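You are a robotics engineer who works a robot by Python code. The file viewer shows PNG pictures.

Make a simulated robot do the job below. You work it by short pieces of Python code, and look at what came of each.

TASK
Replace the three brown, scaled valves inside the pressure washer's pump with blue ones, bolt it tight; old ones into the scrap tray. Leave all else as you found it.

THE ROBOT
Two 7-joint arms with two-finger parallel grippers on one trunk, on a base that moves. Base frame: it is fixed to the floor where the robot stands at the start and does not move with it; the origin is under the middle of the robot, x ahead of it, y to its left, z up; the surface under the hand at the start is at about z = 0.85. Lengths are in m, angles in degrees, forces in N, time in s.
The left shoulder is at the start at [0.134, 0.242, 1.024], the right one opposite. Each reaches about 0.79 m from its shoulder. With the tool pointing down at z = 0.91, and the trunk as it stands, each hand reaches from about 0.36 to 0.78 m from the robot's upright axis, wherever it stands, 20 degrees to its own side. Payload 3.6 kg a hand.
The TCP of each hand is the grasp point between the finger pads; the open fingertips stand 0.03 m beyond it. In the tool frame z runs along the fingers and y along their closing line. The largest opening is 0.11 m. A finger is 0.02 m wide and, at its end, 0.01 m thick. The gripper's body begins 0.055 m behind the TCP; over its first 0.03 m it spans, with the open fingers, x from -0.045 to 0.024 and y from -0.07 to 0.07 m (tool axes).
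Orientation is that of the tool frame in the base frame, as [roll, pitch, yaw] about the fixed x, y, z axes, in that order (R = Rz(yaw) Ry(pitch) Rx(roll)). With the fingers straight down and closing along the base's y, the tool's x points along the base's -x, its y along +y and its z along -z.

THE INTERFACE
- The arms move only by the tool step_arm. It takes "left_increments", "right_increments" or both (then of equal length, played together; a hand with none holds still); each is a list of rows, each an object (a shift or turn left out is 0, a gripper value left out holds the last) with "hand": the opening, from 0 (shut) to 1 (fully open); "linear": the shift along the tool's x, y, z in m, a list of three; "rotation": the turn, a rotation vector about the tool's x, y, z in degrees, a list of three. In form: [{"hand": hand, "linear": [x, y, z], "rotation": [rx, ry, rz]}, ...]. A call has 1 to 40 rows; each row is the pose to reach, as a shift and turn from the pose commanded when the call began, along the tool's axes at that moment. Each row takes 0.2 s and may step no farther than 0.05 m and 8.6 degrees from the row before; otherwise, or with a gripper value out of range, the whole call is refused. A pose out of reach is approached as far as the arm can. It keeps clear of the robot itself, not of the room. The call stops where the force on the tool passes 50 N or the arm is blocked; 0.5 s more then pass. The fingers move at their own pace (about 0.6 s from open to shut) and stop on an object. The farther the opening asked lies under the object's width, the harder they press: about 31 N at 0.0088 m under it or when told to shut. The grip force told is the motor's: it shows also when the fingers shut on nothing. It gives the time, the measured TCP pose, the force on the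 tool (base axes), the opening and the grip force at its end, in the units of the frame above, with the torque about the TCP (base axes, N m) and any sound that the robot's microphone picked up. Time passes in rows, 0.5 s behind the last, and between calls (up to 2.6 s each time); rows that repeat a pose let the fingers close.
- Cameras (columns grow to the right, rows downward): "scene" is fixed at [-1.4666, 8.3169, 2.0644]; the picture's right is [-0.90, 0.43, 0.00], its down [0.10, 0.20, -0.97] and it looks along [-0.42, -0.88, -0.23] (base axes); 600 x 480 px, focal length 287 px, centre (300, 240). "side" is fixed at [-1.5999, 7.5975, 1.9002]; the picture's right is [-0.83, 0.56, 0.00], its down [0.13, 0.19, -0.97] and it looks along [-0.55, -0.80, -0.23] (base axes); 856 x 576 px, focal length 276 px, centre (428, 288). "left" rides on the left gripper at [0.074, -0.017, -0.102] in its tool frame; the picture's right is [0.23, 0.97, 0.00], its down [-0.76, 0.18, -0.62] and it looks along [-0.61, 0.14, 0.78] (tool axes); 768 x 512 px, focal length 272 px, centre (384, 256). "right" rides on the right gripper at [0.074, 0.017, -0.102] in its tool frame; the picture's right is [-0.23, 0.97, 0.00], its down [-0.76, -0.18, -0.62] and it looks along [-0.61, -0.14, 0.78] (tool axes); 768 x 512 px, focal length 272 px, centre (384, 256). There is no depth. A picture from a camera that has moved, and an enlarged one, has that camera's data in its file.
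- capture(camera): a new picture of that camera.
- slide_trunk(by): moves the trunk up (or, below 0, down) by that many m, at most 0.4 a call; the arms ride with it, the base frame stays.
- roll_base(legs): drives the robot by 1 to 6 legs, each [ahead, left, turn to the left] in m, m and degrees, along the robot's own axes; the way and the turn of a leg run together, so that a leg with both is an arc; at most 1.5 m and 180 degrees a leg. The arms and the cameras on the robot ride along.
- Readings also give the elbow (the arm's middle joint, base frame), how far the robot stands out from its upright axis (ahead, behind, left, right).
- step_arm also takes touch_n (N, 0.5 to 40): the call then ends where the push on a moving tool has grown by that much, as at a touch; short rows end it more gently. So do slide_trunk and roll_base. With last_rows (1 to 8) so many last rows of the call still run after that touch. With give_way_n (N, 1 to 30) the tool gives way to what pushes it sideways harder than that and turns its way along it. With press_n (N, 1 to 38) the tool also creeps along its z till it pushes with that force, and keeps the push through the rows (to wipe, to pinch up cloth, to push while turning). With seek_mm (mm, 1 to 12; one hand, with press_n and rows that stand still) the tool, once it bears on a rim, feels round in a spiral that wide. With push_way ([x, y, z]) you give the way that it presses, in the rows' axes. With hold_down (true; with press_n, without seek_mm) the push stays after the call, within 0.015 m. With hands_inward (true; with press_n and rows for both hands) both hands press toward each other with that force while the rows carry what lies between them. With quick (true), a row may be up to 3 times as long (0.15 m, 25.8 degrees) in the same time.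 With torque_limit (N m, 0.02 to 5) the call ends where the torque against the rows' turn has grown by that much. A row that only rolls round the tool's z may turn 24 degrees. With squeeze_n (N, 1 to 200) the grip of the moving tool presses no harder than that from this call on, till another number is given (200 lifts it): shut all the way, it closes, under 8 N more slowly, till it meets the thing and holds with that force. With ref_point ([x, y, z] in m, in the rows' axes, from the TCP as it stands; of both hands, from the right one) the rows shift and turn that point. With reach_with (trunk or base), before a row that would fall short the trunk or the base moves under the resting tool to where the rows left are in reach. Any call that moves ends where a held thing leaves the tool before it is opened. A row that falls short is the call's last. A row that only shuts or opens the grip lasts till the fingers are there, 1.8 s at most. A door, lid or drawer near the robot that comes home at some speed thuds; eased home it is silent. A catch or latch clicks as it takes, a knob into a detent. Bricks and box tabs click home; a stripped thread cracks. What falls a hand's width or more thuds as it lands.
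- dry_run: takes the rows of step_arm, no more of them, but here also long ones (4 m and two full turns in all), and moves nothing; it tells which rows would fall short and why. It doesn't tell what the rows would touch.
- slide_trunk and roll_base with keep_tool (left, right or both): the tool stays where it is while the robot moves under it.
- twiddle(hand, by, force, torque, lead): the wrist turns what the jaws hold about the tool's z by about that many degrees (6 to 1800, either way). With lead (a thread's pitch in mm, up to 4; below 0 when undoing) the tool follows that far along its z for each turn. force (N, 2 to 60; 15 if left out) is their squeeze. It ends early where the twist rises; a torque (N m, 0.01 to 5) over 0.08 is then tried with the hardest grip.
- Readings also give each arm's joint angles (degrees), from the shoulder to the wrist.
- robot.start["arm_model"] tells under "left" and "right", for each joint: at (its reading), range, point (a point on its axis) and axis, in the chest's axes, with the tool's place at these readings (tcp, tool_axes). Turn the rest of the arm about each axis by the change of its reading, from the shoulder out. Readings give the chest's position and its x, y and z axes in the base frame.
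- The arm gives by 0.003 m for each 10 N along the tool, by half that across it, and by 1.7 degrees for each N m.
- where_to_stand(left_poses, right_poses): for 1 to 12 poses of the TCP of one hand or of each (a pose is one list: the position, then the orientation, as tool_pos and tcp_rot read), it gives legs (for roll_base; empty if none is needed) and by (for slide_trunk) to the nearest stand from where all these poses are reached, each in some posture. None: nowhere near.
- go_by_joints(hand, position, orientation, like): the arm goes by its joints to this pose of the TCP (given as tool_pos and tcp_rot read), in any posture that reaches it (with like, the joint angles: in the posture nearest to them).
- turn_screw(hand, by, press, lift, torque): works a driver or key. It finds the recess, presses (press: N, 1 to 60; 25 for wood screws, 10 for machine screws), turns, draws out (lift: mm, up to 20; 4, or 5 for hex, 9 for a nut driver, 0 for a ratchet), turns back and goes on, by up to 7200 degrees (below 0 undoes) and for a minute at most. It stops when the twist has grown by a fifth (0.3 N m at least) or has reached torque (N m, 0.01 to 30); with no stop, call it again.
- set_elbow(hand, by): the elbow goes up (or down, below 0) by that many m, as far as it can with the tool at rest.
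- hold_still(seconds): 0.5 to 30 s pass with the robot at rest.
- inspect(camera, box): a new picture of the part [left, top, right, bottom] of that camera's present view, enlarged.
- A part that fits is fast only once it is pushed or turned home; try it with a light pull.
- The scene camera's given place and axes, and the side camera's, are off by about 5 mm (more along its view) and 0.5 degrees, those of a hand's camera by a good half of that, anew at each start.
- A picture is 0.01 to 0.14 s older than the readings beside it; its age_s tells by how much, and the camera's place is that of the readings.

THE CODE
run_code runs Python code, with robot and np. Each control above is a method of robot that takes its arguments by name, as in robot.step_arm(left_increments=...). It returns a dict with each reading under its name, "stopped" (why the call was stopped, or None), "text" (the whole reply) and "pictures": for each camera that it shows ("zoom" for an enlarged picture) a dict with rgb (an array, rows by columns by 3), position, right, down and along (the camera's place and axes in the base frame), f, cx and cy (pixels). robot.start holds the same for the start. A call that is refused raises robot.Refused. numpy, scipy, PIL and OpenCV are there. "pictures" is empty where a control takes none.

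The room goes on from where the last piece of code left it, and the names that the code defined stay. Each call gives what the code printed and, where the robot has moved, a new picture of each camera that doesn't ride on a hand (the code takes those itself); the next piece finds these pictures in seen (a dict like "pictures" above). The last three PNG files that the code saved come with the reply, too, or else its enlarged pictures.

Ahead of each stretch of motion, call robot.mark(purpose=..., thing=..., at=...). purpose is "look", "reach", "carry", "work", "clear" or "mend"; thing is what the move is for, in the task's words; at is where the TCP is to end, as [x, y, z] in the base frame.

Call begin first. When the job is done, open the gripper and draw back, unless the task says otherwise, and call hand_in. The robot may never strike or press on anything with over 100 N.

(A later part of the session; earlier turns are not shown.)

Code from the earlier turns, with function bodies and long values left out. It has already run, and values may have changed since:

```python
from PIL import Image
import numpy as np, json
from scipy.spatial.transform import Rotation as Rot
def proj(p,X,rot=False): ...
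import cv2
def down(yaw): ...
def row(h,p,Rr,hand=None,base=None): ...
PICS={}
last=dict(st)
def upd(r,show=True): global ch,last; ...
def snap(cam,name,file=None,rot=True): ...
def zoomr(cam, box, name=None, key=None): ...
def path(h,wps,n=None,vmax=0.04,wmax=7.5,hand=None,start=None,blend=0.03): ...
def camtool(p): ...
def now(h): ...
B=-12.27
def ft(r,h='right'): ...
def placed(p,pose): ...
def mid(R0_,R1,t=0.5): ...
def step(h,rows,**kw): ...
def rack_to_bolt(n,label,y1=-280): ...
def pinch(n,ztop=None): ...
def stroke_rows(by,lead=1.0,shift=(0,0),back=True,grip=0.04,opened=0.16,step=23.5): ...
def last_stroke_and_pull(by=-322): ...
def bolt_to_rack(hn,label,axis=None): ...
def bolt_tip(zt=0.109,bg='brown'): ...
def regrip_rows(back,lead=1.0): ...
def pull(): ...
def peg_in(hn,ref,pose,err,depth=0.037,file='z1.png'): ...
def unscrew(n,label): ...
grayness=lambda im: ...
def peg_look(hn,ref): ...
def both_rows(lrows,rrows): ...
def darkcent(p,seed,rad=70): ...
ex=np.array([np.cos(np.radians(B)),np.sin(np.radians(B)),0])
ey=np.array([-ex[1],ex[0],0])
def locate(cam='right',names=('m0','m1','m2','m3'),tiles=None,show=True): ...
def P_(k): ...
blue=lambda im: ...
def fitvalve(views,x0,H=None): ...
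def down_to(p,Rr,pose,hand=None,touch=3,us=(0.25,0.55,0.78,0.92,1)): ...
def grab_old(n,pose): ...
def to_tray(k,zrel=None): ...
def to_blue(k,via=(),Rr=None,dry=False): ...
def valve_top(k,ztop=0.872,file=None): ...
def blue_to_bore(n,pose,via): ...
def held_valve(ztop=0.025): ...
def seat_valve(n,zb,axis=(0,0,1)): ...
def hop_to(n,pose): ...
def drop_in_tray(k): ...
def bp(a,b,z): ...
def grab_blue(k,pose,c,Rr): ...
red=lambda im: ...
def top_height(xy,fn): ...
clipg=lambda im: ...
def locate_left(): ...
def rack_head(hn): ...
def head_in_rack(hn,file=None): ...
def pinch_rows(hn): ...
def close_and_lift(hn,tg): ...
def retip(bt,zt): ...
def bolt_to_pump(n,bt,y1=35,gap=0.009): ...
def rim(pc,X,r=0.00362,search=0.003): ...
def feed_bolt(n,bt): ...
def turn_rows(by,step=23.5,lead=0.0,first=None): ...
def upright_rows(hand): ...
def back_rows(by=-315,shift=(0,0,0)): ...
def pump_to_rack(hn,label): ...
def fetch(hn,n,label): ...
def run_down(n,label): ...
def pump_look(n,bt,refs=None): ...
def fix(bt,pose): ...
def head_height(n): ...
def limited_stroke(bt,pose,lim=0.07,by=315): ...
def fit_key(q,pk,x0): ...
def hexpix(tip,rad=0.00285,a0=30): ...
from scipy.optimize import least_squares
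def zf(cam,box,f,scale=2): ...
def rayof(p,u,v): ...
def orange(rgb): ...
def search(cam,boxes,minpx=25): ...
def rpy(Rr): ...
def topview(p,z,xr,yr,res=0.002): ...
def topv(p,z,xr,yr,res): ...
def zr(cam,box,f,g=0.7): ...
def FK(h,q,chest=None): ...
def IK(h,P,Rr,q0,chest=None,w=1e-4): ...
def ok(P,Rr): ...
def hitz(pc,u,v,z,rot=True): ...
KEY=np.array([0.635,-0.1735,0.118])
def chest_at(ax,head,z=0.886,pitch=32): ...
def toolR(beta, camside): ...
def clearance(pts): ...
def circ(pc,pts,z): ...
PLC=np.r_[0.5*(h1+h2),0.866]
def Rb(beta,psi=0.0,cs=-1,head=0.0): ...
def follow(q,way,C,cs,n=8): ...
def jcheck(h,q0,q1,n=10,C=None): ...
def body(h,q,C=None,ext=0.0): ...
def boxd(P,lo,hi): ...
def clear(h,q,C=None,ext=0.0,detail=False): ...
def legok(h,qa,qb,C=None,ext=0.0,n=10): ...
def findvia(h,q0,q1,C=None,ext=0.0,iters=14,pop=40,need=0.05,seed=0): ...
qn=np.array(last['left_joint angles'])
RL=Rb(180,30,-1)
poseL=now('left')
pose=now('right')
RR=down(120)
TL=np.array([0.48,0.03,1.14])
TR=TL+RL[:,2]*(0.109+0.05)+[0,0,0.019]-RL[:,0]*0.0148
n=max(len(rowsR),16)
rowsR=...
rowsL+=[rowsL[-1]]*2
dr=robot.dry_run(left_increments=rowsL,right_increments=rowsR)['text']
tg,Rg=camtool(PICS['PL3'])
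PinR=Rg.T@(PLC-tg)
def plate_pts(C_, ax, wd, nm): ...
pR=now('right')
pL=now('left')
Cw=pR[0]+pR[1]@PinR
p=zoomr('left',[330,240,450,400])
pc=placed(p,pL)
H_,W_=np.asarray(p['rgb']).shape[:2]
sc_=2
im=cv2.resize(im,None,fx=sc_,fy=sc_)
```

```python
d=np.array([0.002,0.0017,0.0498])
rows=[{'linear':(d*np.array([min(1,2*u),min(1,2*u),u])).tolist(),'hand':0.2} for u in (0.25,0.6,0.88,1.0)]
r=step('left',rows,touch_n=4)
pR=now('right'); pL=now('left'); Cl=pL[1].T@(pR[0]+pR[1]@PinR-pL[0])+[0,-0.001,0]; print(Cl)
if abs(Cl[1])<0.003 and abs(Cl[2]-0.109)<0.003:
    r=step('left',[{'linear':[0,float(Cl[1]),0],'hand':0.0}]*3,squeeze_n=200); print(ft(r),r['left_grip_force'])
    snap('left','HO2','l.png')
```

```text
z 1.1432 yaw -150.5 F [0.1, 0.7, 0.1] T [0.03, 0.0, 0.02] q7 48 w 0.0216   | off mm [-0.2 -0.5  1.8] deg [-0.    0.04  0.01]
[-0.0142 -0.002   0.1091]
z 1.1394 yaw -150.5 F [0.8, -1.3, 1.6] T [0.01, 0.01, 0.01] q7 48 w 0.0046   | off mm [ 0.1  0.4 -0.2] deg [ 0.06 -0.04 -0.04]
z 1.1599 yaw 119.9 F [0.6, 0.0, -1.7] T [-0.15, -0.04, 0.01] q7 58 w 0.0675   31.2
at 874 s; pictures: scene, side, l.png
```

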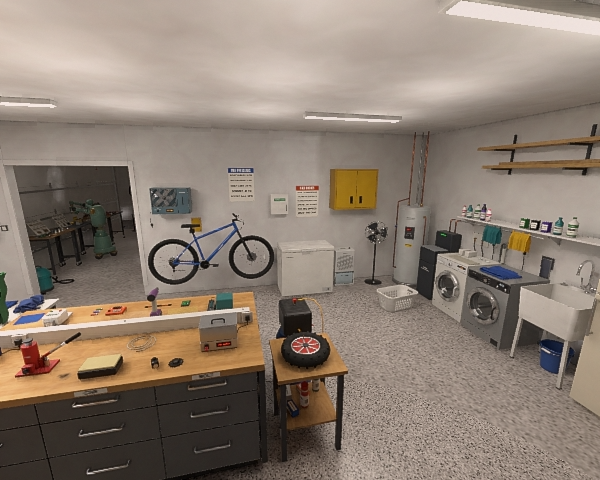

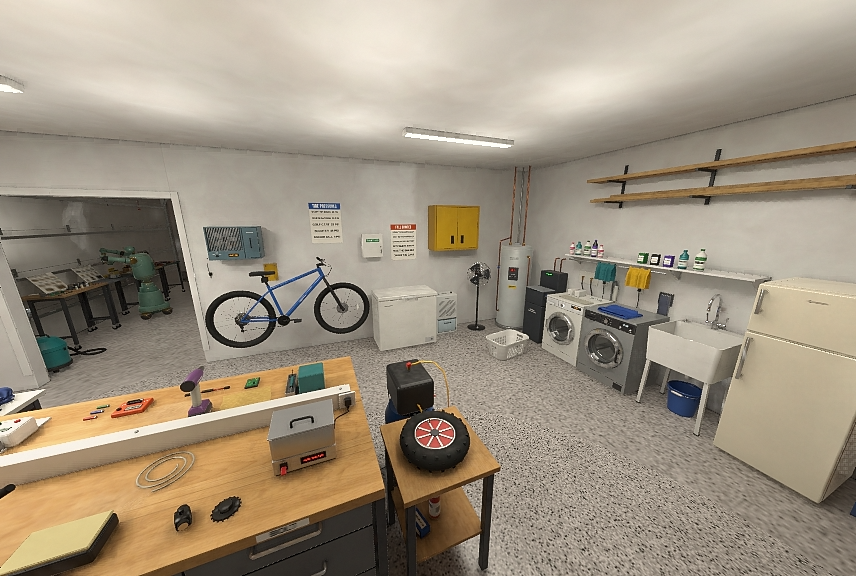

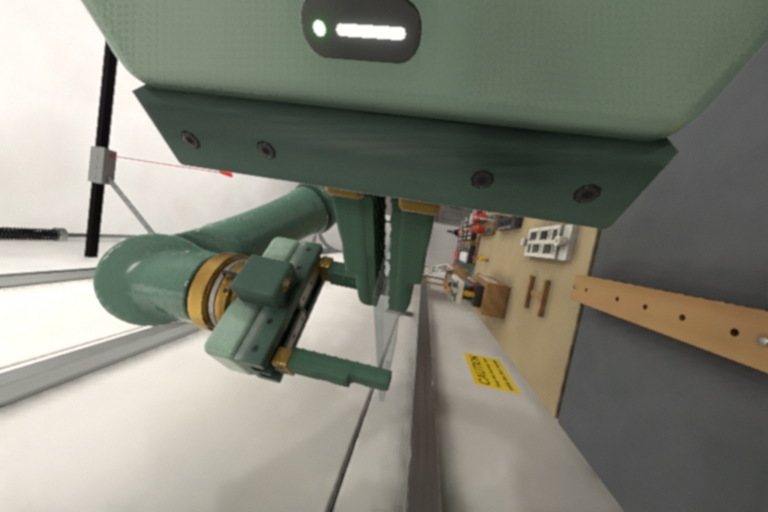

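```python
pose=now('right'); T,R0_=pose
robot.mark(purpose='clear',thing='plate',at=(T+[0,0,0.07]+R0_[:,0]*0.02).tolist())
rows=[row('right',T,R0_,0.85,base=pose)]+[row('right',T+[0,0,z]+R0_[:,0]*x,R0_,0.85,base=pose) for z,x in ((0.008,0),(0.03,0.004),(0.056,0.014),(0.07,0.02))]
r=step('right',rows); print(ft(r,'left'))
snap('right','HO3','r.png'); PICS['HO3l']=zr('left',[340,270,430,420],'z1.png',1.0)
pL=now('left'); print(pL)
Image.fromarray(topview(placed(PICS['HO3'],now('right')),pL[0][2]+0.002,(0.44,0.66),(-0.22,0.02),0.0003)).save('z2.png')
```

```text
z 1.2288 yaw 119.9 F [0.3, -0.2, -0.3] T [-0.01, 0.01, 0.0] q7 44 w 0.0933   | off mm [-0.2 -1.1 -0.7] deg [ 0.02  0.02 -0.03]
z 1.1389 yaw -150.5 F [0.7, 0.5, 0.7] T [0.06, 0.0, 0.02] q7 48 w 0.0046  
(array([ 0.5038, -0.0139,  1.1397]), array([[ 0.8704,  0.0014,  0.4924],
       [ 0.4924, -0.0061, -0.8704],
       [ 0.0018,  1.    , -0.006 ]]))
at 876 s; pictures: scene, side, r.png, z1.png, z2.png
```

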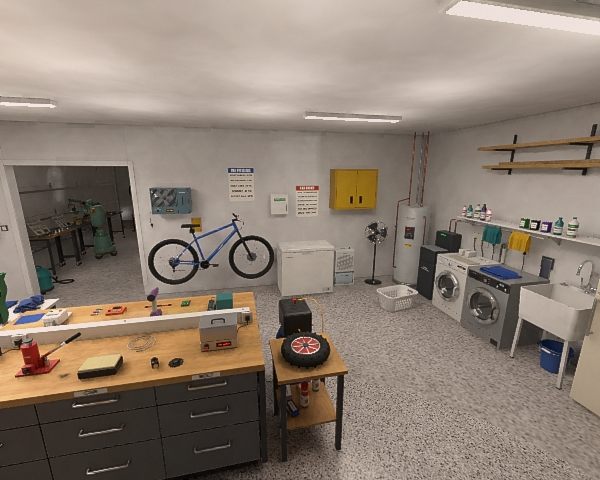

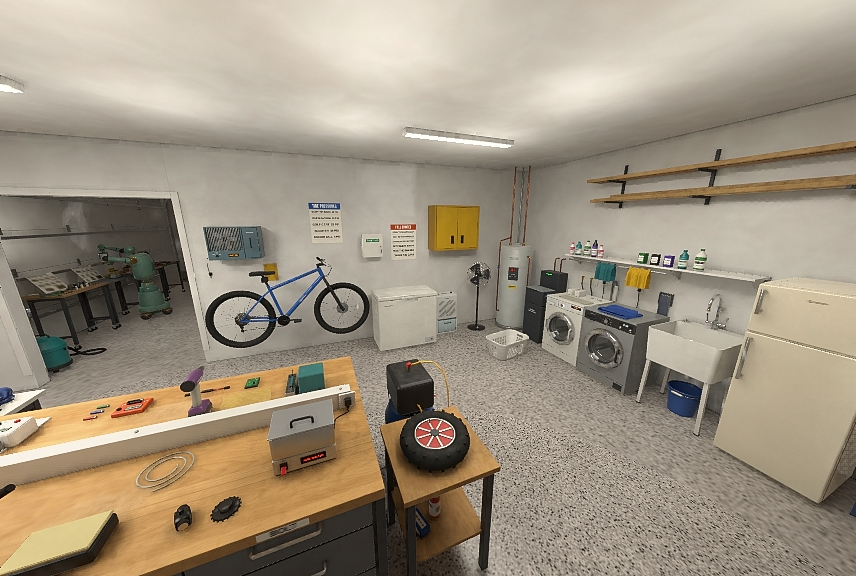

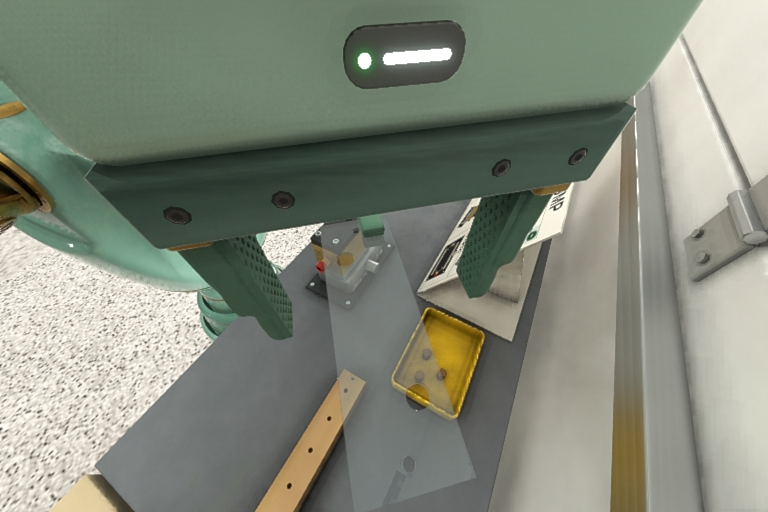

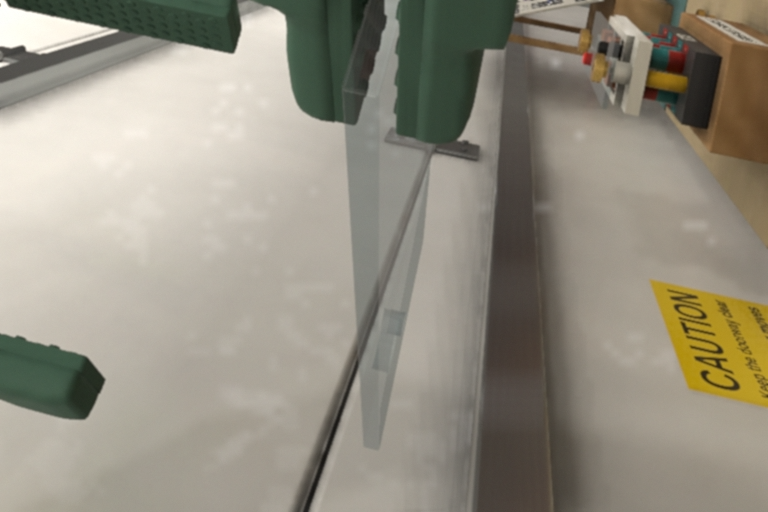

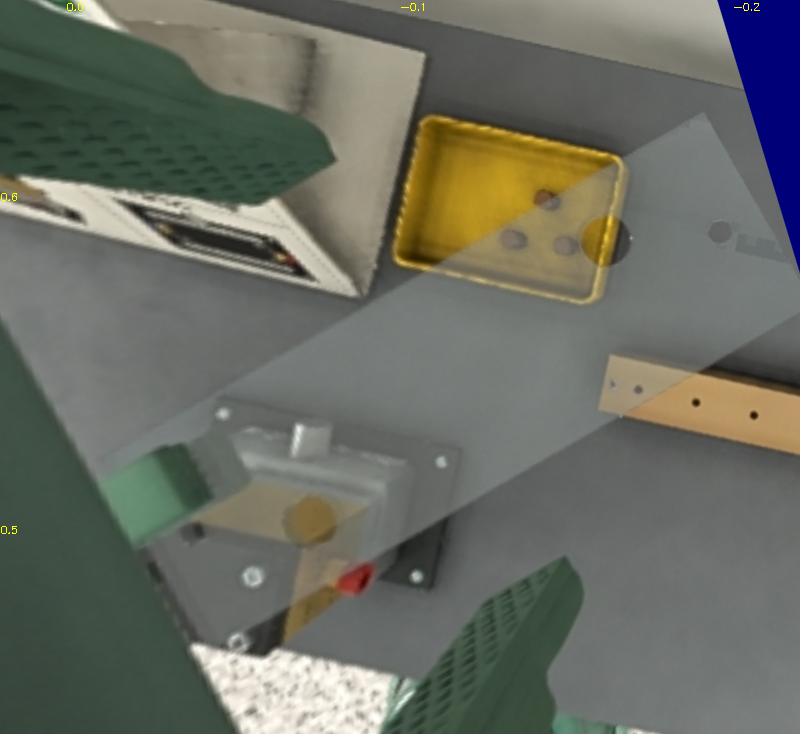

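```python
PICS['HOa']=zr('right',[340,380,535,510],'z1.png',0.7); PICS['HOb']=zr('right',[300,200,420,280],'z2.png',0.8); PICS['HOc']=zr('left',[355,345,415,410],'z3.png',1.3)
HOpL=now('left'); HOpR=now('right')
```

```text
at 876 s; pictures: z1.png, z2.png, z3.png
```

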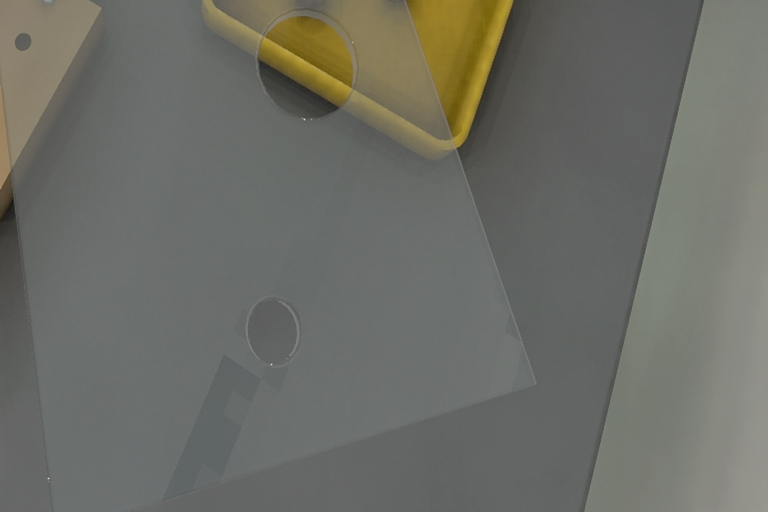

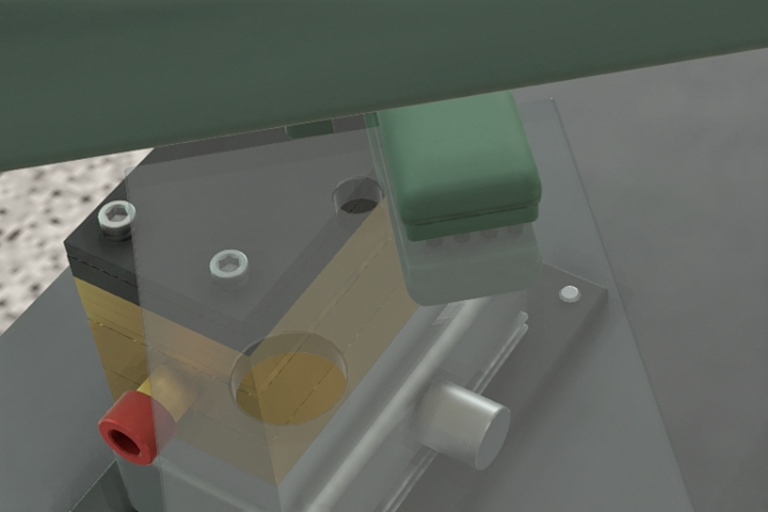

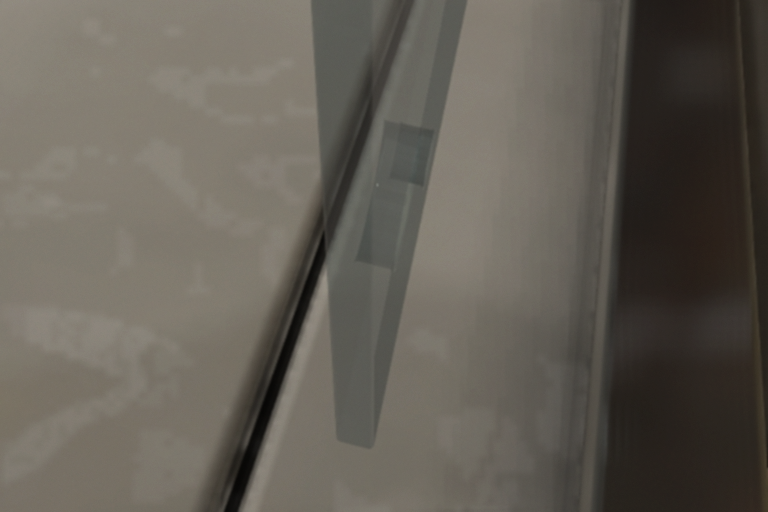

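```python
def pixr(pc,X):
    H_,W_=np.asarray(pc['rgb']).shape[:2]; u,v=proj(pc,X); return np.array([W_-u,H_-v])
pa=placed(PICS['HOa'],HOpR); pb=placed(PICS['HOb'],HOpR); pc_=placed(PICS['HOc'],HOpL)
t_=0.0023
obs=[(pa,(0.0148,t_,0.0596),(307,64)),(pa,(0,t_,0.0914),(273,331)),(pa,(0.0335,t_,0.105),(537,383)),(pb,(-0.0148,t_,-0.0596),(289,378)),(pb,(0,t_,-0.0914),(358,194)),(pb,(0.0335,t_,-0.105),(552,99)),
     (pc_,(0.0335,t_,0.105),(336,440)),(pc_,(0.0335,-t_,0.105),(374,448))]
def PM(x,loc): return x[:3]+Rot.from_rotvec(x[3:6]).as_matrix()@np.array(loc)
def res(x):
    out=[]
    for pc,loc,uv in obs:
        X=HOpL[0]+HOpL[1]@PM(x,loc)
        if pc is not pc_: X=X+x[6:9]
        out.append((pixr(pc,X)-uv)/pc['f']*0.22e3)
    out.append([PM(x,(0.014,0,-0.092))[1]*1e3*3]); out.append(x[6:9]*1e3*0.3); out.append([(PM(x,(0,0,0))[2]-0.109)*1e3*0.3])
    return np.concatenate(out)
s=least_squares(res,[-0.014,0,0.109,0,0,0,0,0,0]); PLX=s.x[:6]; print(s.x[:3]*1e3,np.degrees(s.x[3:6]),s.x[6:]*1e3,np.round(s.fun,1))
HOLE=PM(PLX,(0.0148,0,0.0596)); print('hole in left tool',HOLE*1e3)
for an in np.radians([0,90,180,270]): print(pixr(pc_,HOpL[0]+HOpL[1]@PM(PLX,(0.0148+0.00825*np.cos(an),t_,0.0596+0.00825*np.sin(an)))))
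print(last['text'])
```

```text
[-14.008  -0.371 109.34 ] [0.2193 0.4383 0.0438] [-0.4311 -0.4901  0.026 ] [ 0.  -0.1  0.4  0.1 -0.3  0.  -0.  -0.1 -0.1  0.1  0.2 -0.2  0.2 -0.1 -0.2  0.  -0.  -0.1 -0.1  0.   0.1]
hole in left tool [  1.2475  -0.5873 168.8247]
[353.3157 260.6593]
[369.5274 210.2213]
[384.7942 121.7092]
[369.1912 168.3803]
clock: 875.6
left_tool_pos: [0.504, -0.0136, 1.1389]
left_tcp_rot: [90.3, -0.1, 29.5]
left_contact_force: [0.7, 0.5, 0.7]
left_wrist_torque: [0.06, 0.0, 0.02]
left_grip_width: 0.0046
left_grip_force: 31.3
left_joint angles: [116.3, 19.3, -112.3, 114.7, -12.8, -41.8, 48.3]
left_elbow: [0.3847, 0.4237, 1.2432]
right_tool_pos: [0.5549, -0.1346, 1.2288]
right_tcp_rot: [-179.8, -0.2, -60.1]
right_contact_force: [0.3, -0.2, -0.3]
right_wrist_torque: [-0.01, 0.01, 0.0]
right_grip_width: 0.0933
right_grip_force: 0.1
right_joint angles: [131.8, 32.3, -96.2, 68.7, -123.6, 142.0, 43.7]
right_elbow: [0.3275, -0.2805, 1.3148]
right joints allow a turn about the tool's z of: [140.0, -220.0]
trunk travel left (down, up): [-0.284, 0.479]
robot x, y, heading: [0.0141, 0.1021, 0.2]
stands out: [0.603, 0.285, 0.384, 0.453]
chest position: [0.0713, 0.1004, 1.1688]
chest axes: [[0.9863, 0.0044, -0.1652], [-0.0045, 1.0, 0.0002], [0.1652, 0.0005, 0.9863]]
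stops so far: 1, the hardest at 69 N
at 876 s; pictures: none, as the robot has not moved
```

```python
def leg_to(cur,tgt):
    x,y,h=cur; X,Y,H=tgt; th=np.radians((H-h+180)%360-180); d=Rot.from_euler('z',-h,degrees=True).as_matrix()[:2,:2]@np.array([X-x,Y-y])
    if abs(th)<1e-6: return [float(d[0]),float(d[1]),0.0]
    V=np.array([[np.sin(th),-(1-np.cos(th))],[1-np.cos(th),np.sin(th)]])/th; a=np.linalg.solve(V,d); return [float(a[0]),float(a[1]),float(np.degrees(th))]
HEAD=B-90; stage=(ex*-0.45+ey*0.255)[:2]; cur=last['robot x, y, heading']
m1=[cur[0]-0.2,cur[1]+0.03,cur[2]]
legs=[leg_to(cur,m1),leg_to(m1,[stage[0],stage[1],HEAD])]; print(stage,legs)
robot.mark(purpose='mend',thing='stand side-on to the bench to hook the dropped hex key',at=[-0.6,-0.1,0.86])
r=upd(robot.roll_base(legs=legs),False); print(r['robot x, y, heading'],r.get('stopped'),r['left_grip_width'])
r=upd(robot.slide_trunk(by=-0.284),False); print(r['text'])
zf('side',[110,240,200,340],'z1.png',1);
```

```text
[-0.3855  0.3448] [[-0.19989406198910137, 0.030697947512778455, 0.0], [-0.33364351025167005, -0.024607076121195146, -102.47]]
[-0.3914, 0.344, -100.6] None 0.0046
clock: 885.6
left_tool_pos: [-0.5968, -0.1205, 0.8598]
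left_tcp_rot: [90.7, 0.0, -71.3]
left_contact_force: [-0.3, 0.0, 0.1]
left_wrist_torque: [0.03, -0.12, -0.03]
left_grip_width: 0.0046
left_grip_force: 31.1
left_joint angles: [99.8, 17.4, -76.8, 137.1, 22.4, -67.4, -4.9]
left_elbow: [-0.176, -0.1976, 0.7729]
right_tool_pos: [-0.7254, -0.1488, 0.9491]
right_tcp_rot: [-179.7, -0.4, -161.0]
right_contact_force: [-0.8, -0.1, -0.2]
right_wrist_torque: [0.02, -0.02, -0.03]
right_grip_width: 0.0933
right_grip_force: 0.1
right_joint angles: [158.9, 47.2, -90.1, 100.6, -116.0, 144.7, 62.2]
right_elbow: [-0.9062, 0.0431, 1.0211]
right hand out of reach, approached as far as the arm can: row 1
trunk travel left (down, up): [0.0, 0.763]
robot x, y, heading: [-0.3914, 0.344, -100.6]
stands out: [0.604, 0.304, 0.379, 0.516]
chest position: [-0.4253, 0.1569, 0.8867]
chest axes: [[-0.1585, -0.8415, -0.5164], [0.9827, -0.1852, 0.0002], [-0.0958, -0.5075, 0.8563]]
stops so far: 1, the hardest at 69 N
at 886 s; pictures: scene, side, z1.png
```

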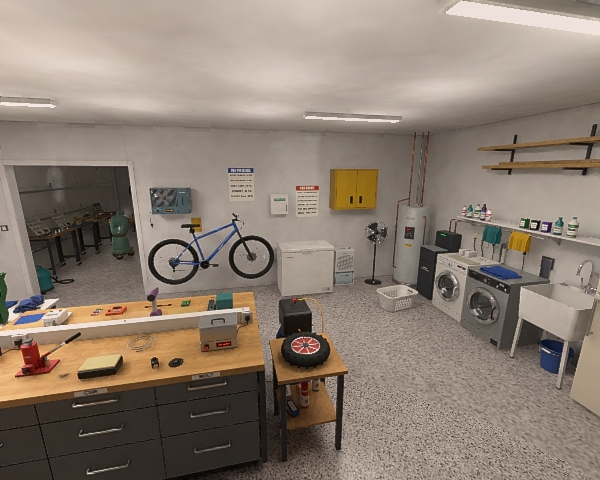

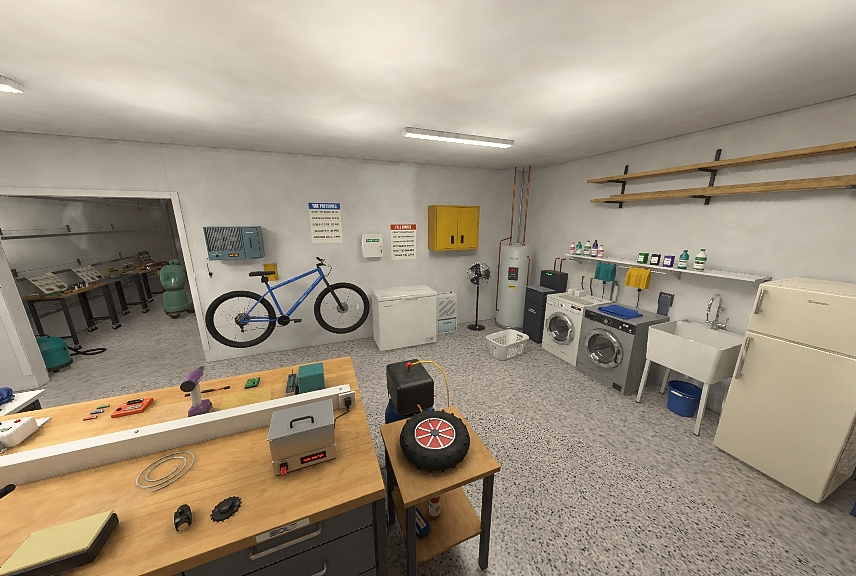

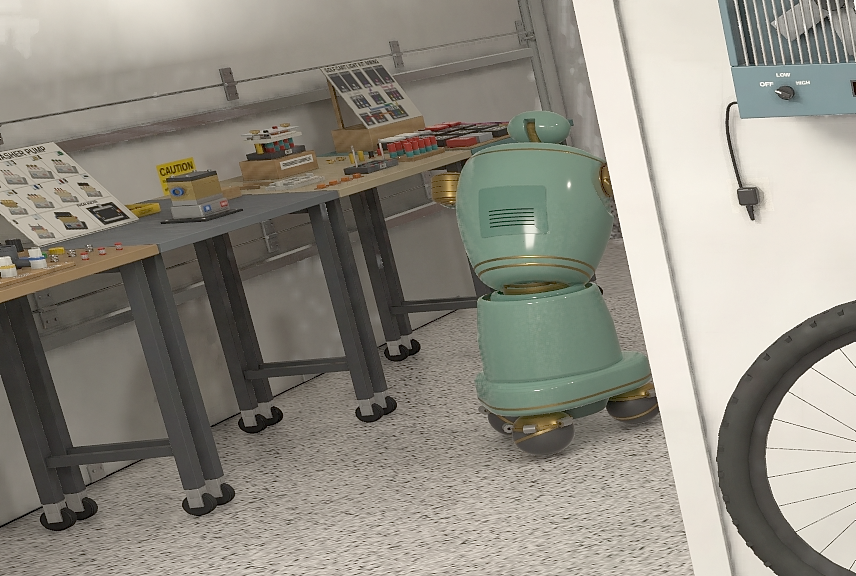

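```python
def RF():
    x,y,h=last['robot x, y, heading']; return np.array([x,y,0.]),Rot.from_euler('z',h,degrees=True).as_matrix(),h
def W(p): o,Rz,h=RF(); return o+Rz@np.array(p,float)
def toRF(P): o,Rz,h=RF(); return Rz.T@(np.array(P)-o)
def hookpose(hole,beta,psi=0,head=None):
    Rr=Rb(beta,psi,-1,RF()[2] if head is None else head); return np.array(hole)-Rr@HOLE,Rr
h=RF()[2]; poseL=now('left'); print(toRF(poseL[0]),toRF(FK('left',last['left_joint angles'])[2][1]))
def swing(hz,beta=43,lat=0.76):
    return [(W((0.60,0.12,0.72)),Rb(155,20,-1,h)),(W((0.45,0.42,0.44)),Rb(100,5,-1,h)),(W((0.26,0.58,0.29)),Rb(60,0,-1,h)),hookpose(W((0.207,lat,hz)),beta)]
for hz in (0.135,0.11,0.098,0.09,0.08):
    rows=path('left',swing(hz),start=poseL,wmax=7.0,vmax=0.04,blend=0.08); print(hz,len(rows),robot.dry_run(left_increments=rows)['text'])
```

```text
[ 0.4943 -0.1165  0.8593] [0.207  0.2428 0.8769]
0.135 30 every row is in reach
0.11 30 every row is in reach
0.098 30 every row is in reach
0.09 30 every row is in reach
0.08 31 left hand would fall short: row 31 (row 31: the arm is stretched; short by 0.007 m and 1.0 degrees; no clear posture reaches the last pose from here; it does with the base 0.0 m ahead and 0.2 to the left; with reach_with the robot looks for a place from which the rows are in reach)
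at 886 s; pictures: scene, side
```

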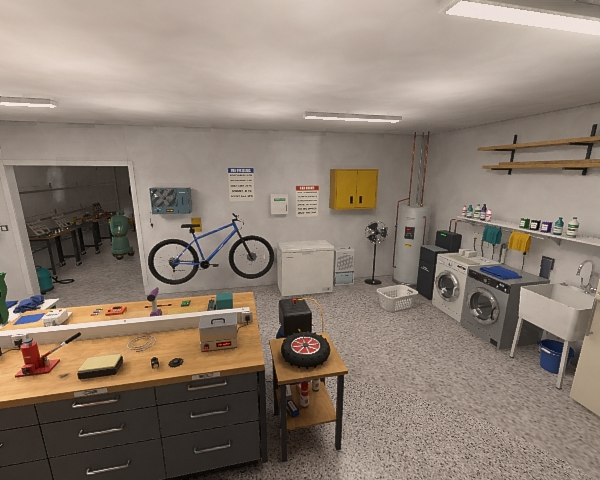

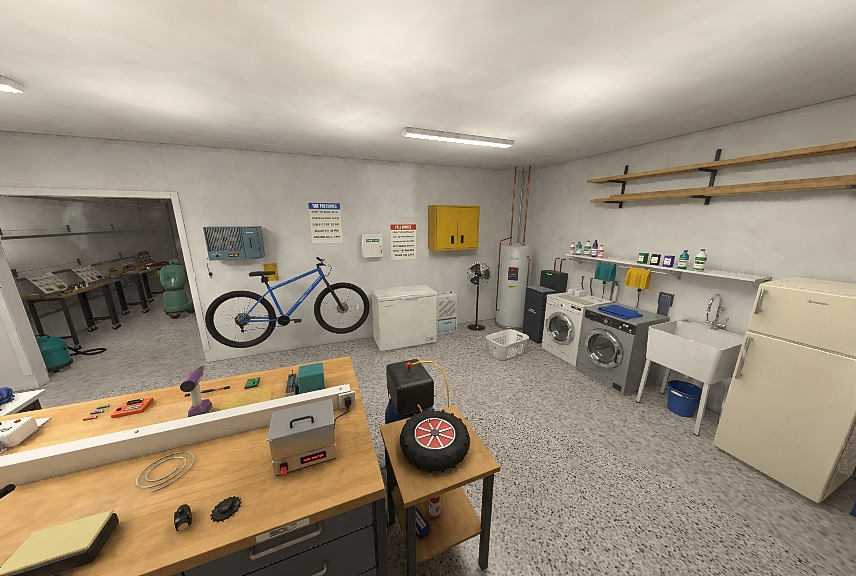

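```python
wp=swing(0.13); rows=path('left',wp,start=poseL,wmax=7.0,vmax=0.04,blend=0.08)
robot.mark(purpose='mend',thing='hook the dropped hex key with the plate',at=wp[-1][0].tolist())
r=step('left',rows); print(r['text'])
pL=now('left'); print('hole',toRF(pL[0]+pL[1]@HOLE),'elbow',toRF(r['left_elbow']),'FK elbow',toRF(FK('left',r['left_joint angles'])[2][3]))
snap('left','F1','l.png'); zf('side',[110,260,190,330],'z1.png',2);
```

```text
z 0.2386 yaw 79.1 F [-1.0, 0.0, 0.9] T [-0.02, 0.07, 0.0] q7 -112 w 0.0046   | off mm [-3.9 -3.9 -6.4] deg [-0.08  0.55 -0.27]
clock: 893.9
left_tool_pos: [0.1918, 0.0204, 0.2386]
left_tcp_rot: [-133.5, -0.2, -100.9]
left_contact_force: [-1.0, 0.0, 0.9]
left_wrist_torque: [-0.02, 0.07, 0.0]
left_grip_width: 0.0046
left_grip_force: 30.8
left_joint angles: [5.2, 38.0, -19.8, 51.8, -13.0, -48.1, -112.1]
left_elbow: [0.0084, 0.1481, 0.6376]
right_tool_pos: [-0.7228, -0.1488, 0.9479]
right_tcp_rot: [-179.8, -0.4, -161.0]
right_contact_force: [0.2, 0.3, 0.0]
right_wrist_torque: [-0.01, -0.01, -0.01]
right_grip_width: 0.0933
right_grip_force: 0.1
right_joint angles: [159.1, 47.2, -90.1, 100.7, -116.0, 144.9, 62.1]
right_elbow: [-0.9037, 0.0423, 1.019]
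left joints allow a turn about the tool's z of: [100.0, -360.0]
trunk travel left (down, up): [0.0, 0.763]
robot x, y, heading: [-0.3914, 0.3439, -100.6]
stands out: [0.603, 0.304, 0.662, 0.516]
chest position: [-0.4245, 0.1572, 0.8856]
chest axes: [[-0.1585, -0.8406, -0.518], [0.9827, -0.1852, -0.0001], [-0.0958, -0.509, 0.8554]]
stops so far: 1, the hardest at 69 N
hole [0.2124 0.7558 0.1224] elbow [0.1189 0.429  0.6376] FK elbow [0.1211 0.4279 0.6371]
at 894 s; pictures: scene, side, l.png, z1.png
```

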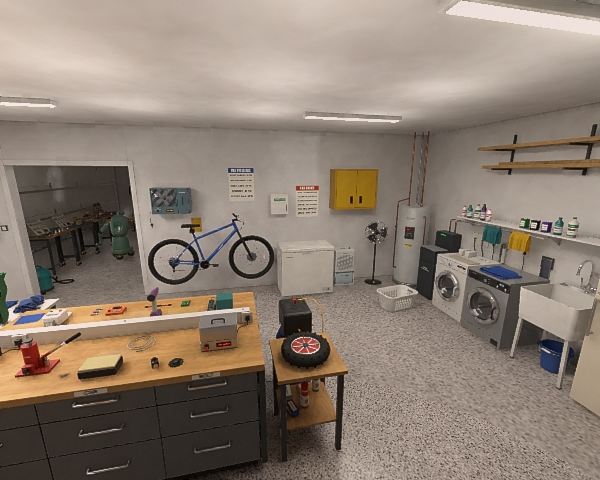

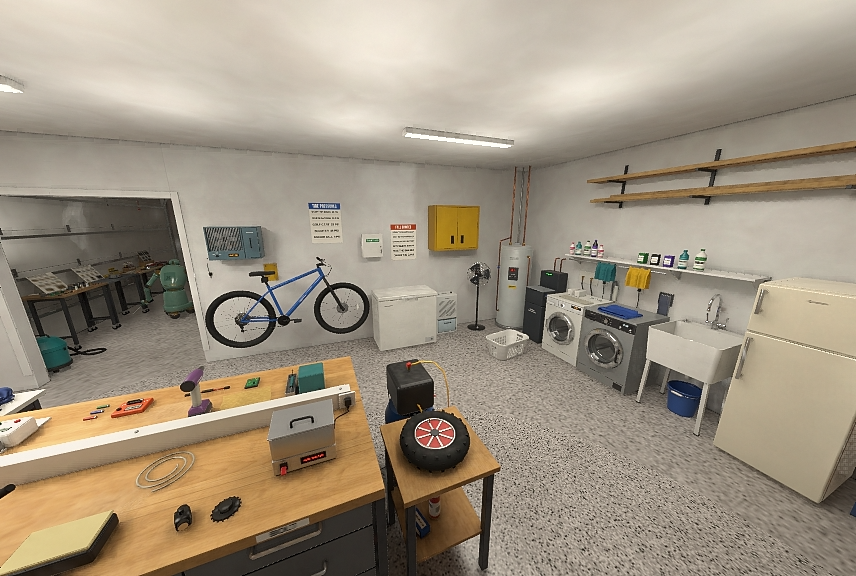

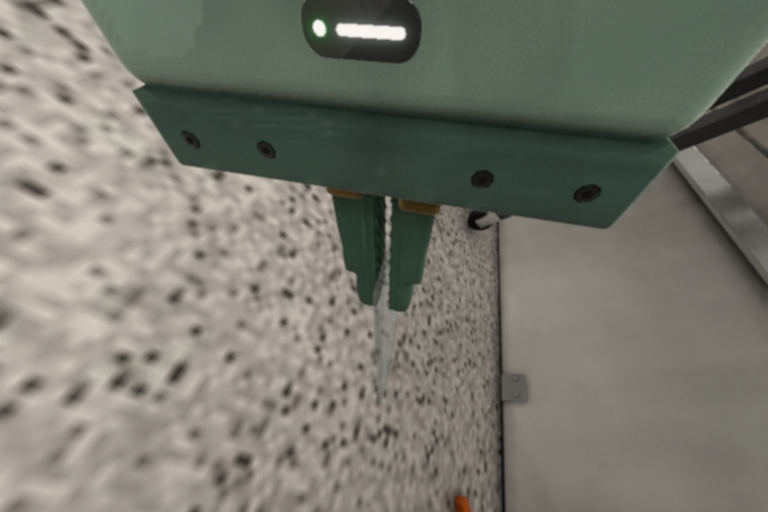

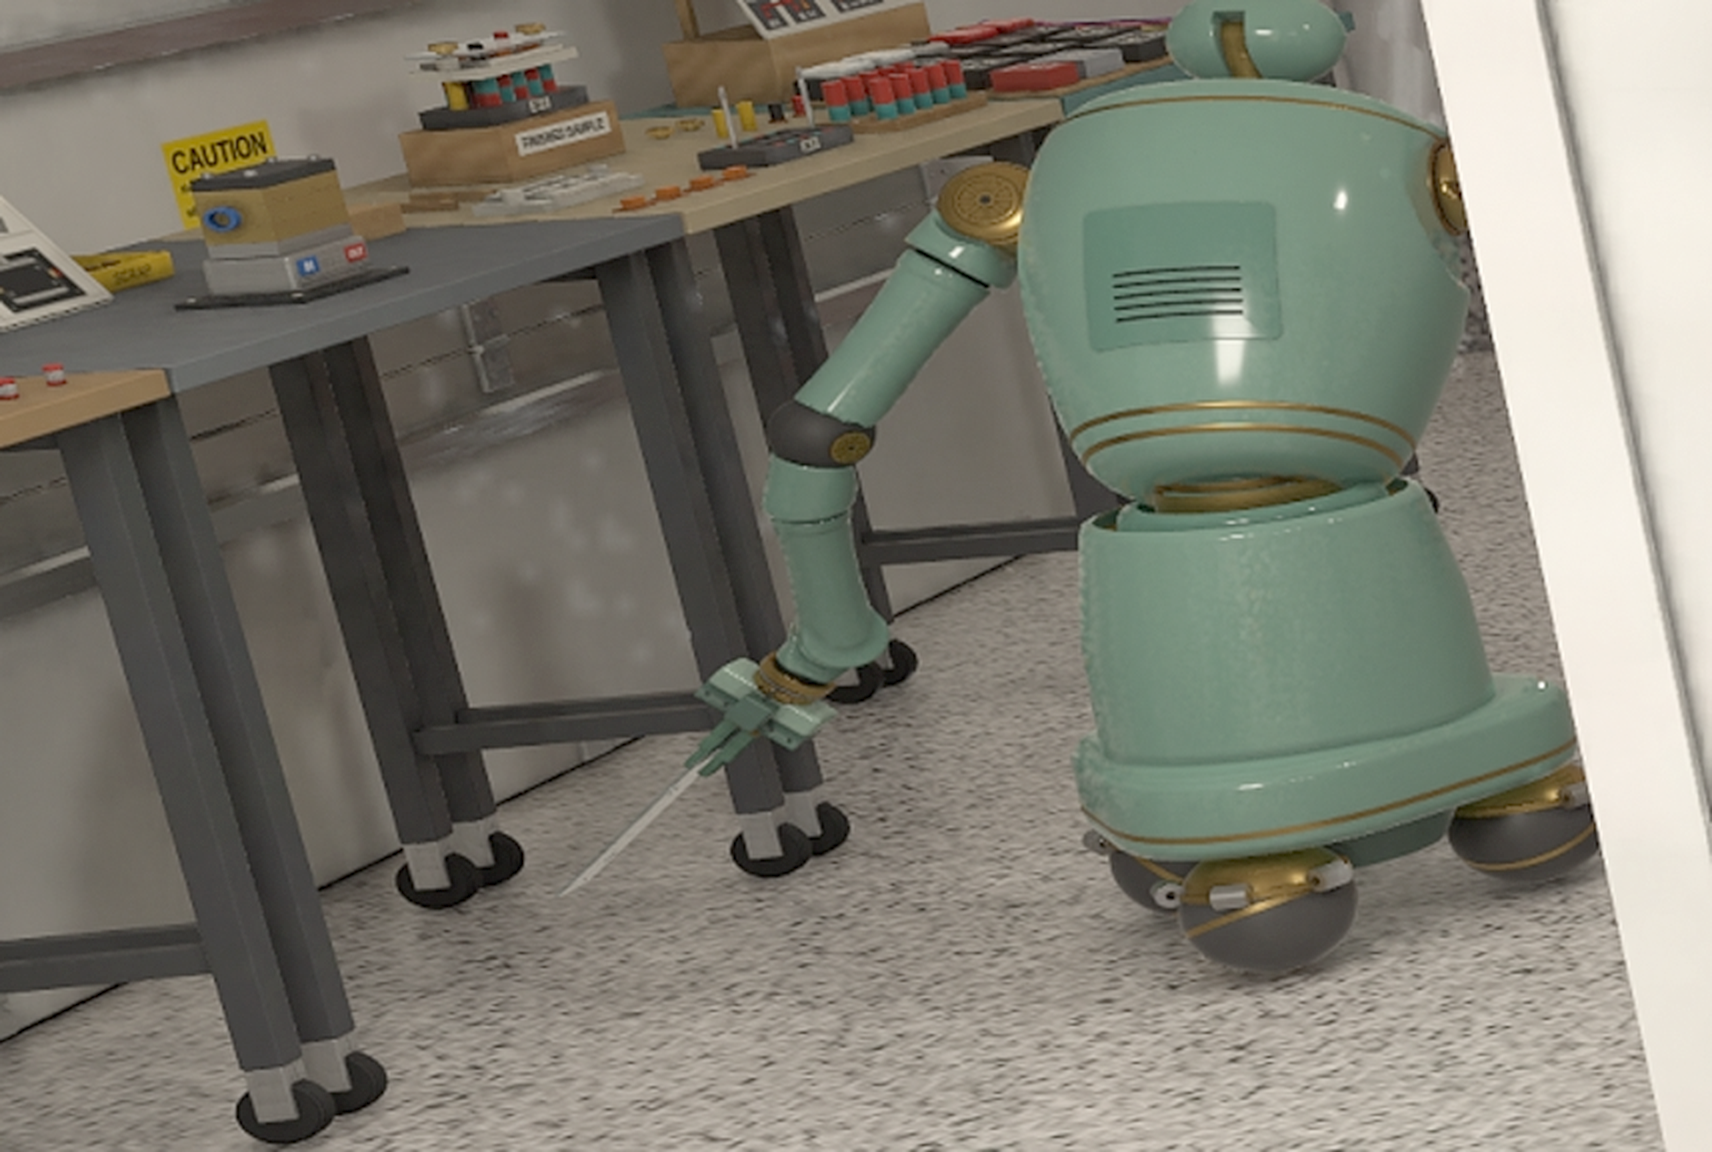

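```python
def state():
    pL=now('left'); hole=pL[0]+pL[1]@HOLE; pts=FK('left',last['left_joint angles'])[2]; S=pts[1]
    print('hole ex %.4f ey %.4f z %.4f | beta %.1f | shoulder ex %.3f z %.3f | elbow ex %.3f ey %.3f z %.3f | clear %.3f | q'%(hole@ex,hole@ey,hole[2],np.degrees(np.arctan2(-pL[1][2,2],pL[1][:,2]@ex)),S@ex,S[2],pts[3]@ex,pts[3]@ey,pts[3][2],clearance(pts)),last['left_joint angles'],last['robot x, y, heading'])
    return pL,hole,pts
r=upd(robot.set_elbow(hand='left',by=-0.04),False); print(r.get('stopped')); pL,hole,pts=state()
sh=ex*(0.658-hole@ex); print('clearance when in',clearance(pts+sh),'shoulder ex',(pts[1]+sh)@ex)
if clearance(pts+sh)>0.06:
    d=ex*(0.658-0.12-hole@ex)+ey*(KEY@ey+0.055-hole@ey); l=RF()[1].T@d
    r=upd(robot.roll_base(legs=[[float(l[0]),float(l[1]),0]]),False); print(r.get('stopped')); pL,hole,pts=state()
    snap('left','F2','l.png')
```

```text
None
hole ex 0.3064 ey 0.0628 z 0.1224 | beta 43.5 | shoulder ex -0.205 z 0.877 | elbow ex -0.098 ey 0.157 z 0.601 | clear 0.403 | q [6.1, 18.6, 23.2, 51.1, -35.2, -33.4, -145.9] [-0.3914, 0.3439, -100.6]
clearance when in 0.07503833796338277 shoulder ex 0.14641192259909516
None
hole ex 0.5412 ey 0.0210 z 0.1236 | beta 43.5 | shoulder ex 0.028 z 0.878 | elbow ex 0.136 ey 0.115 z 0.602 | clear 0.185 | q [6.1, 18.7, 23.0, 51.1, -35.2, -33.5, -145.8] [-0.1695, 0.2517, -100.5]
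at 897 s; pictures: scene, side, l.png
```

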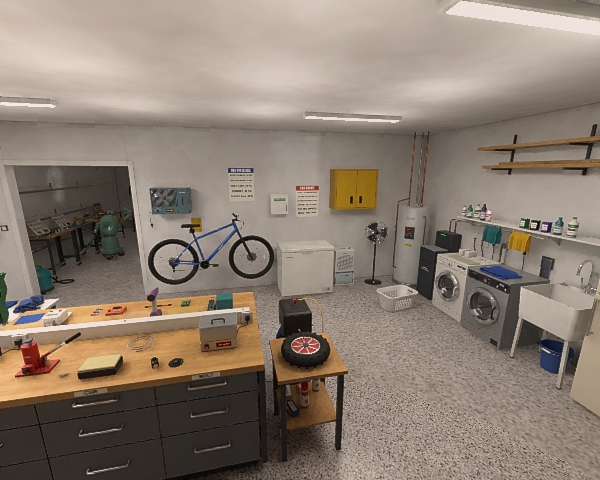

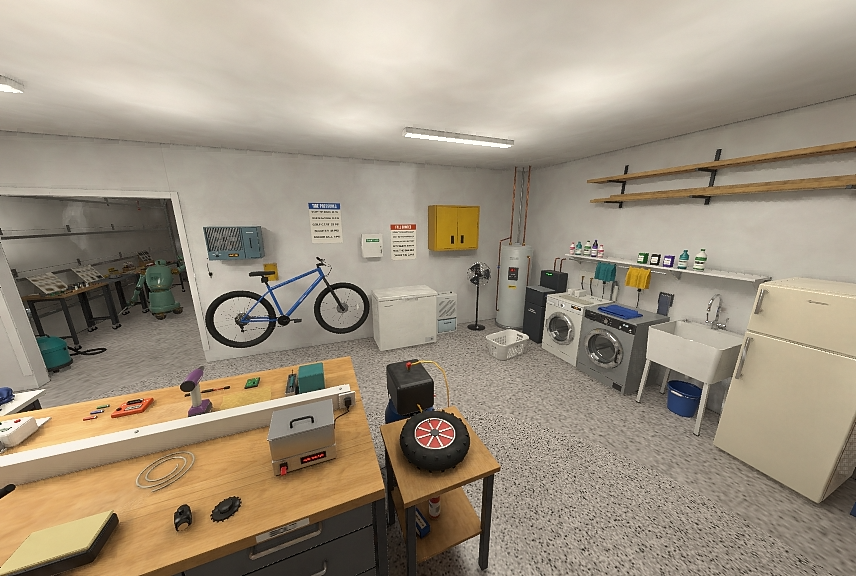

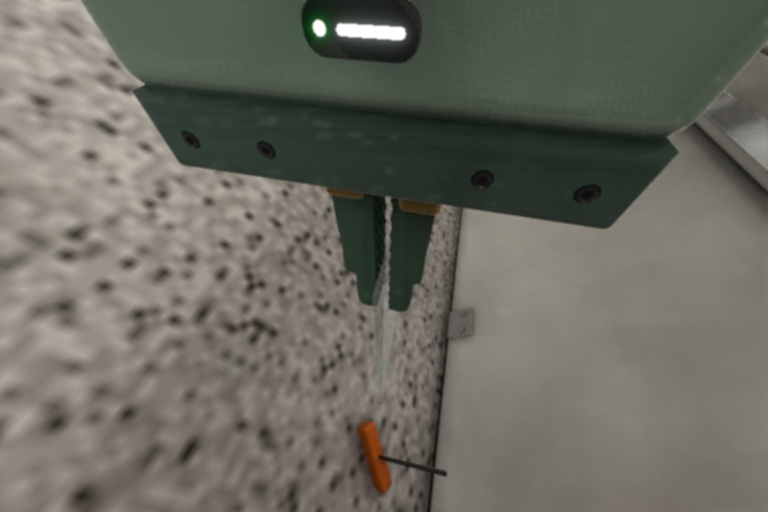

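```python
PICS['F2k']=zr('left',[340,412,460,500],'z1.png',0.8); F2p=now('left')
def arm_rows(holes_betas,pose=None,**kw):
    pose=pose or now('left'); return path('left',[hookpose(hh,b,*( [ps] if ps else [])) for hh,b,ps in holes_betas],start=pose,**kw)
def HW(f,l,z): return W((f,l,z))
for seq in ([(HW(0.25,0.755,0.122),43.5,0),(HW(0.25,0.755,0.095),43.5,0),(HW(0.25,0.70,0.09),60,0),(HW(0.25,0.60,0.10),90,0),(HW(0.25,0.52,0.16),110,0)],
            [(HW(0.21,0.755,0.095),43.5,0),(HW(0.21,0.70,0.09),60,0),(HW(0.21,0.60,0.10),90,0),(HW(0.25,0.52,0.16),110,0),(HW(0.55,0.3,0.35),140,20),(HW(0.68,0.0,0.7),180,30)]):
    rows=arm_rows(seq,wmax=8,vmax=0.045); print(len(rows),robot.dry_run(left_increments=rows[:40])['text'])
```

```text
12 every row is in reach
27 every row is in reach
at 897 s; pictures: scene, side, z1.png
```

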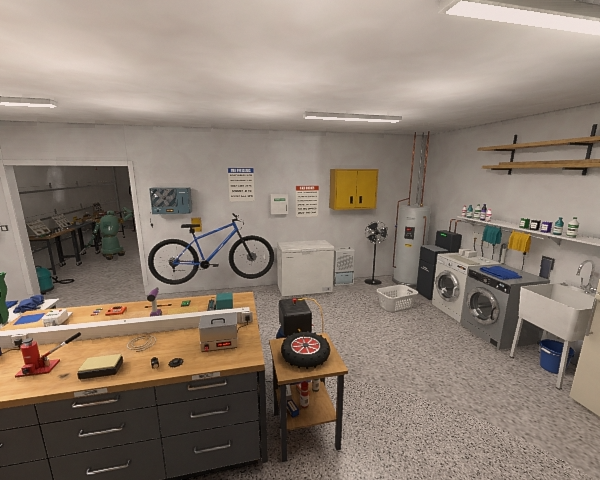

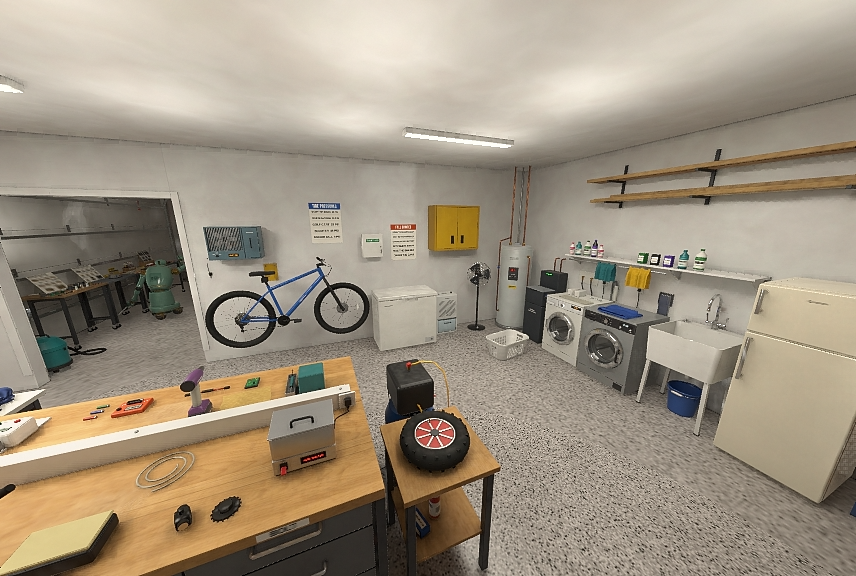

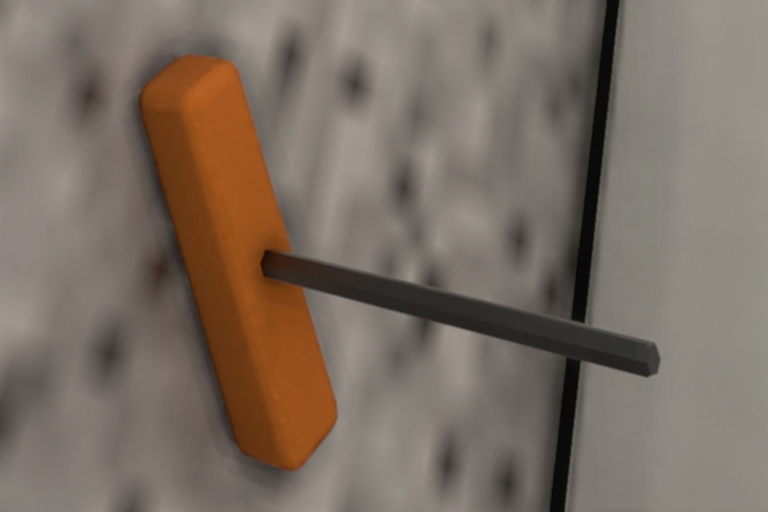

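```python
pc=placed(PICS['F2k'],F2p)
def rayr(pc,u,v):
    H_,W_=np.asarray(pc['rgb']).shape[:2]; return rayof(pc,W_-u,H_-v)
def shaft(pc,foot,tip,L=0.100):
    o,d1=rayr(pc,*foot); o,d2=rayr(pc,*tip)
    rho=L/(d2[2]/np.hypot(*d2[:2])-d1[2]/np.hypot(*d1[:2])); A=o+d1*rho/np.hypot(*d1[:2]); Bp=o+d2*rho/np.hypot(*d2[:2]); return A,Bp
A,Bp=shaft(pc,(268,264),(654,358.5)); print('by length',A,Bp,'ex,ey',Bp@ex,Bp@ey)
for z in (0.117,0.118): T_=hitz(pc,654,358.5,z); print('by height',z,T_,T_@ex,T_@ey)
print(hitz(pc,268,264,0.018))
a=hitz(pc,208,85,0.018); b=hitz(pc,316,444,0.018); print(np.linalg.norm(a-b),np.degrees(np.arctan2(*(a-b)[[1,0]])))
```

```text
by length [ 0.6465 -0.1784  0.0141] [ 0.6466 -0.1777  0.1141] ex,ey 0.669643707631693 -0.036245964463945596
by height 0.117 [ 0.6424 -0.1771  0.117 ] 0.6653239078614044 -0.03653676618436542
by height 0.118 [ 0.6409 -0.1769  0.118 ] 0.6638113188281913 -0.03663859115694216
[ 0.6426 -0.1779  0.018 ]
0.0769023751468631 123.93091002682344
at 897 s; pictures: none, as the robot has not moved
```

```python
pL,hole,pts=state()
d=ex*0.115+ey*(-0.0364+0.045-hole@ey); l=RF()[1].T@d; print(l,clearance(pts+d))
r=upd(robot.roll_base(legs=[[float(l[0]),float(l[1]),0]],touch_n=5),False); print(r.get('stopped'),r['left_contact_force']); pL,hole,pts=state()
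snap('left','F3','l.png'); PICS['F3k']=zr('left',[270,345,450,485],'z1.png',0.8); F3p=now('left'); zf('side',[110,260,170,320],'z2.png',2);
```

```text
hole ex 0.5412 ey 0.0210 z 0.1236 | beta 43.5 | shoulder ex 0.028 z 0.878 | elbow ex 0.136 ey 0.115 z 0.602 | clear 0.185 | q [6.1, 18.7, 23.0, 51.1, -35.2, -33.5, -145.8] [-0.1695, 0.2517, -100.5]
[0.016  0.1146 0.    ] 0.07765192193817559
None [-0.2, -0.2, -1.3]
hole ex 0.6587 ey 0.0094 z 0.1221 | beta 43.5 | shoulder ex 0.145 z 0.877 | elbow ex 0.253 ey 0.102 z 0.601 | clear 0.076 | q [6.2, 18.7, 23.0, 51.0, -35.3, -33.4, -145.7] [-0.0588, 0.2097, -100.5]
at 900 s; pictures: scene, side, l.png, z1.png, z2.png
```

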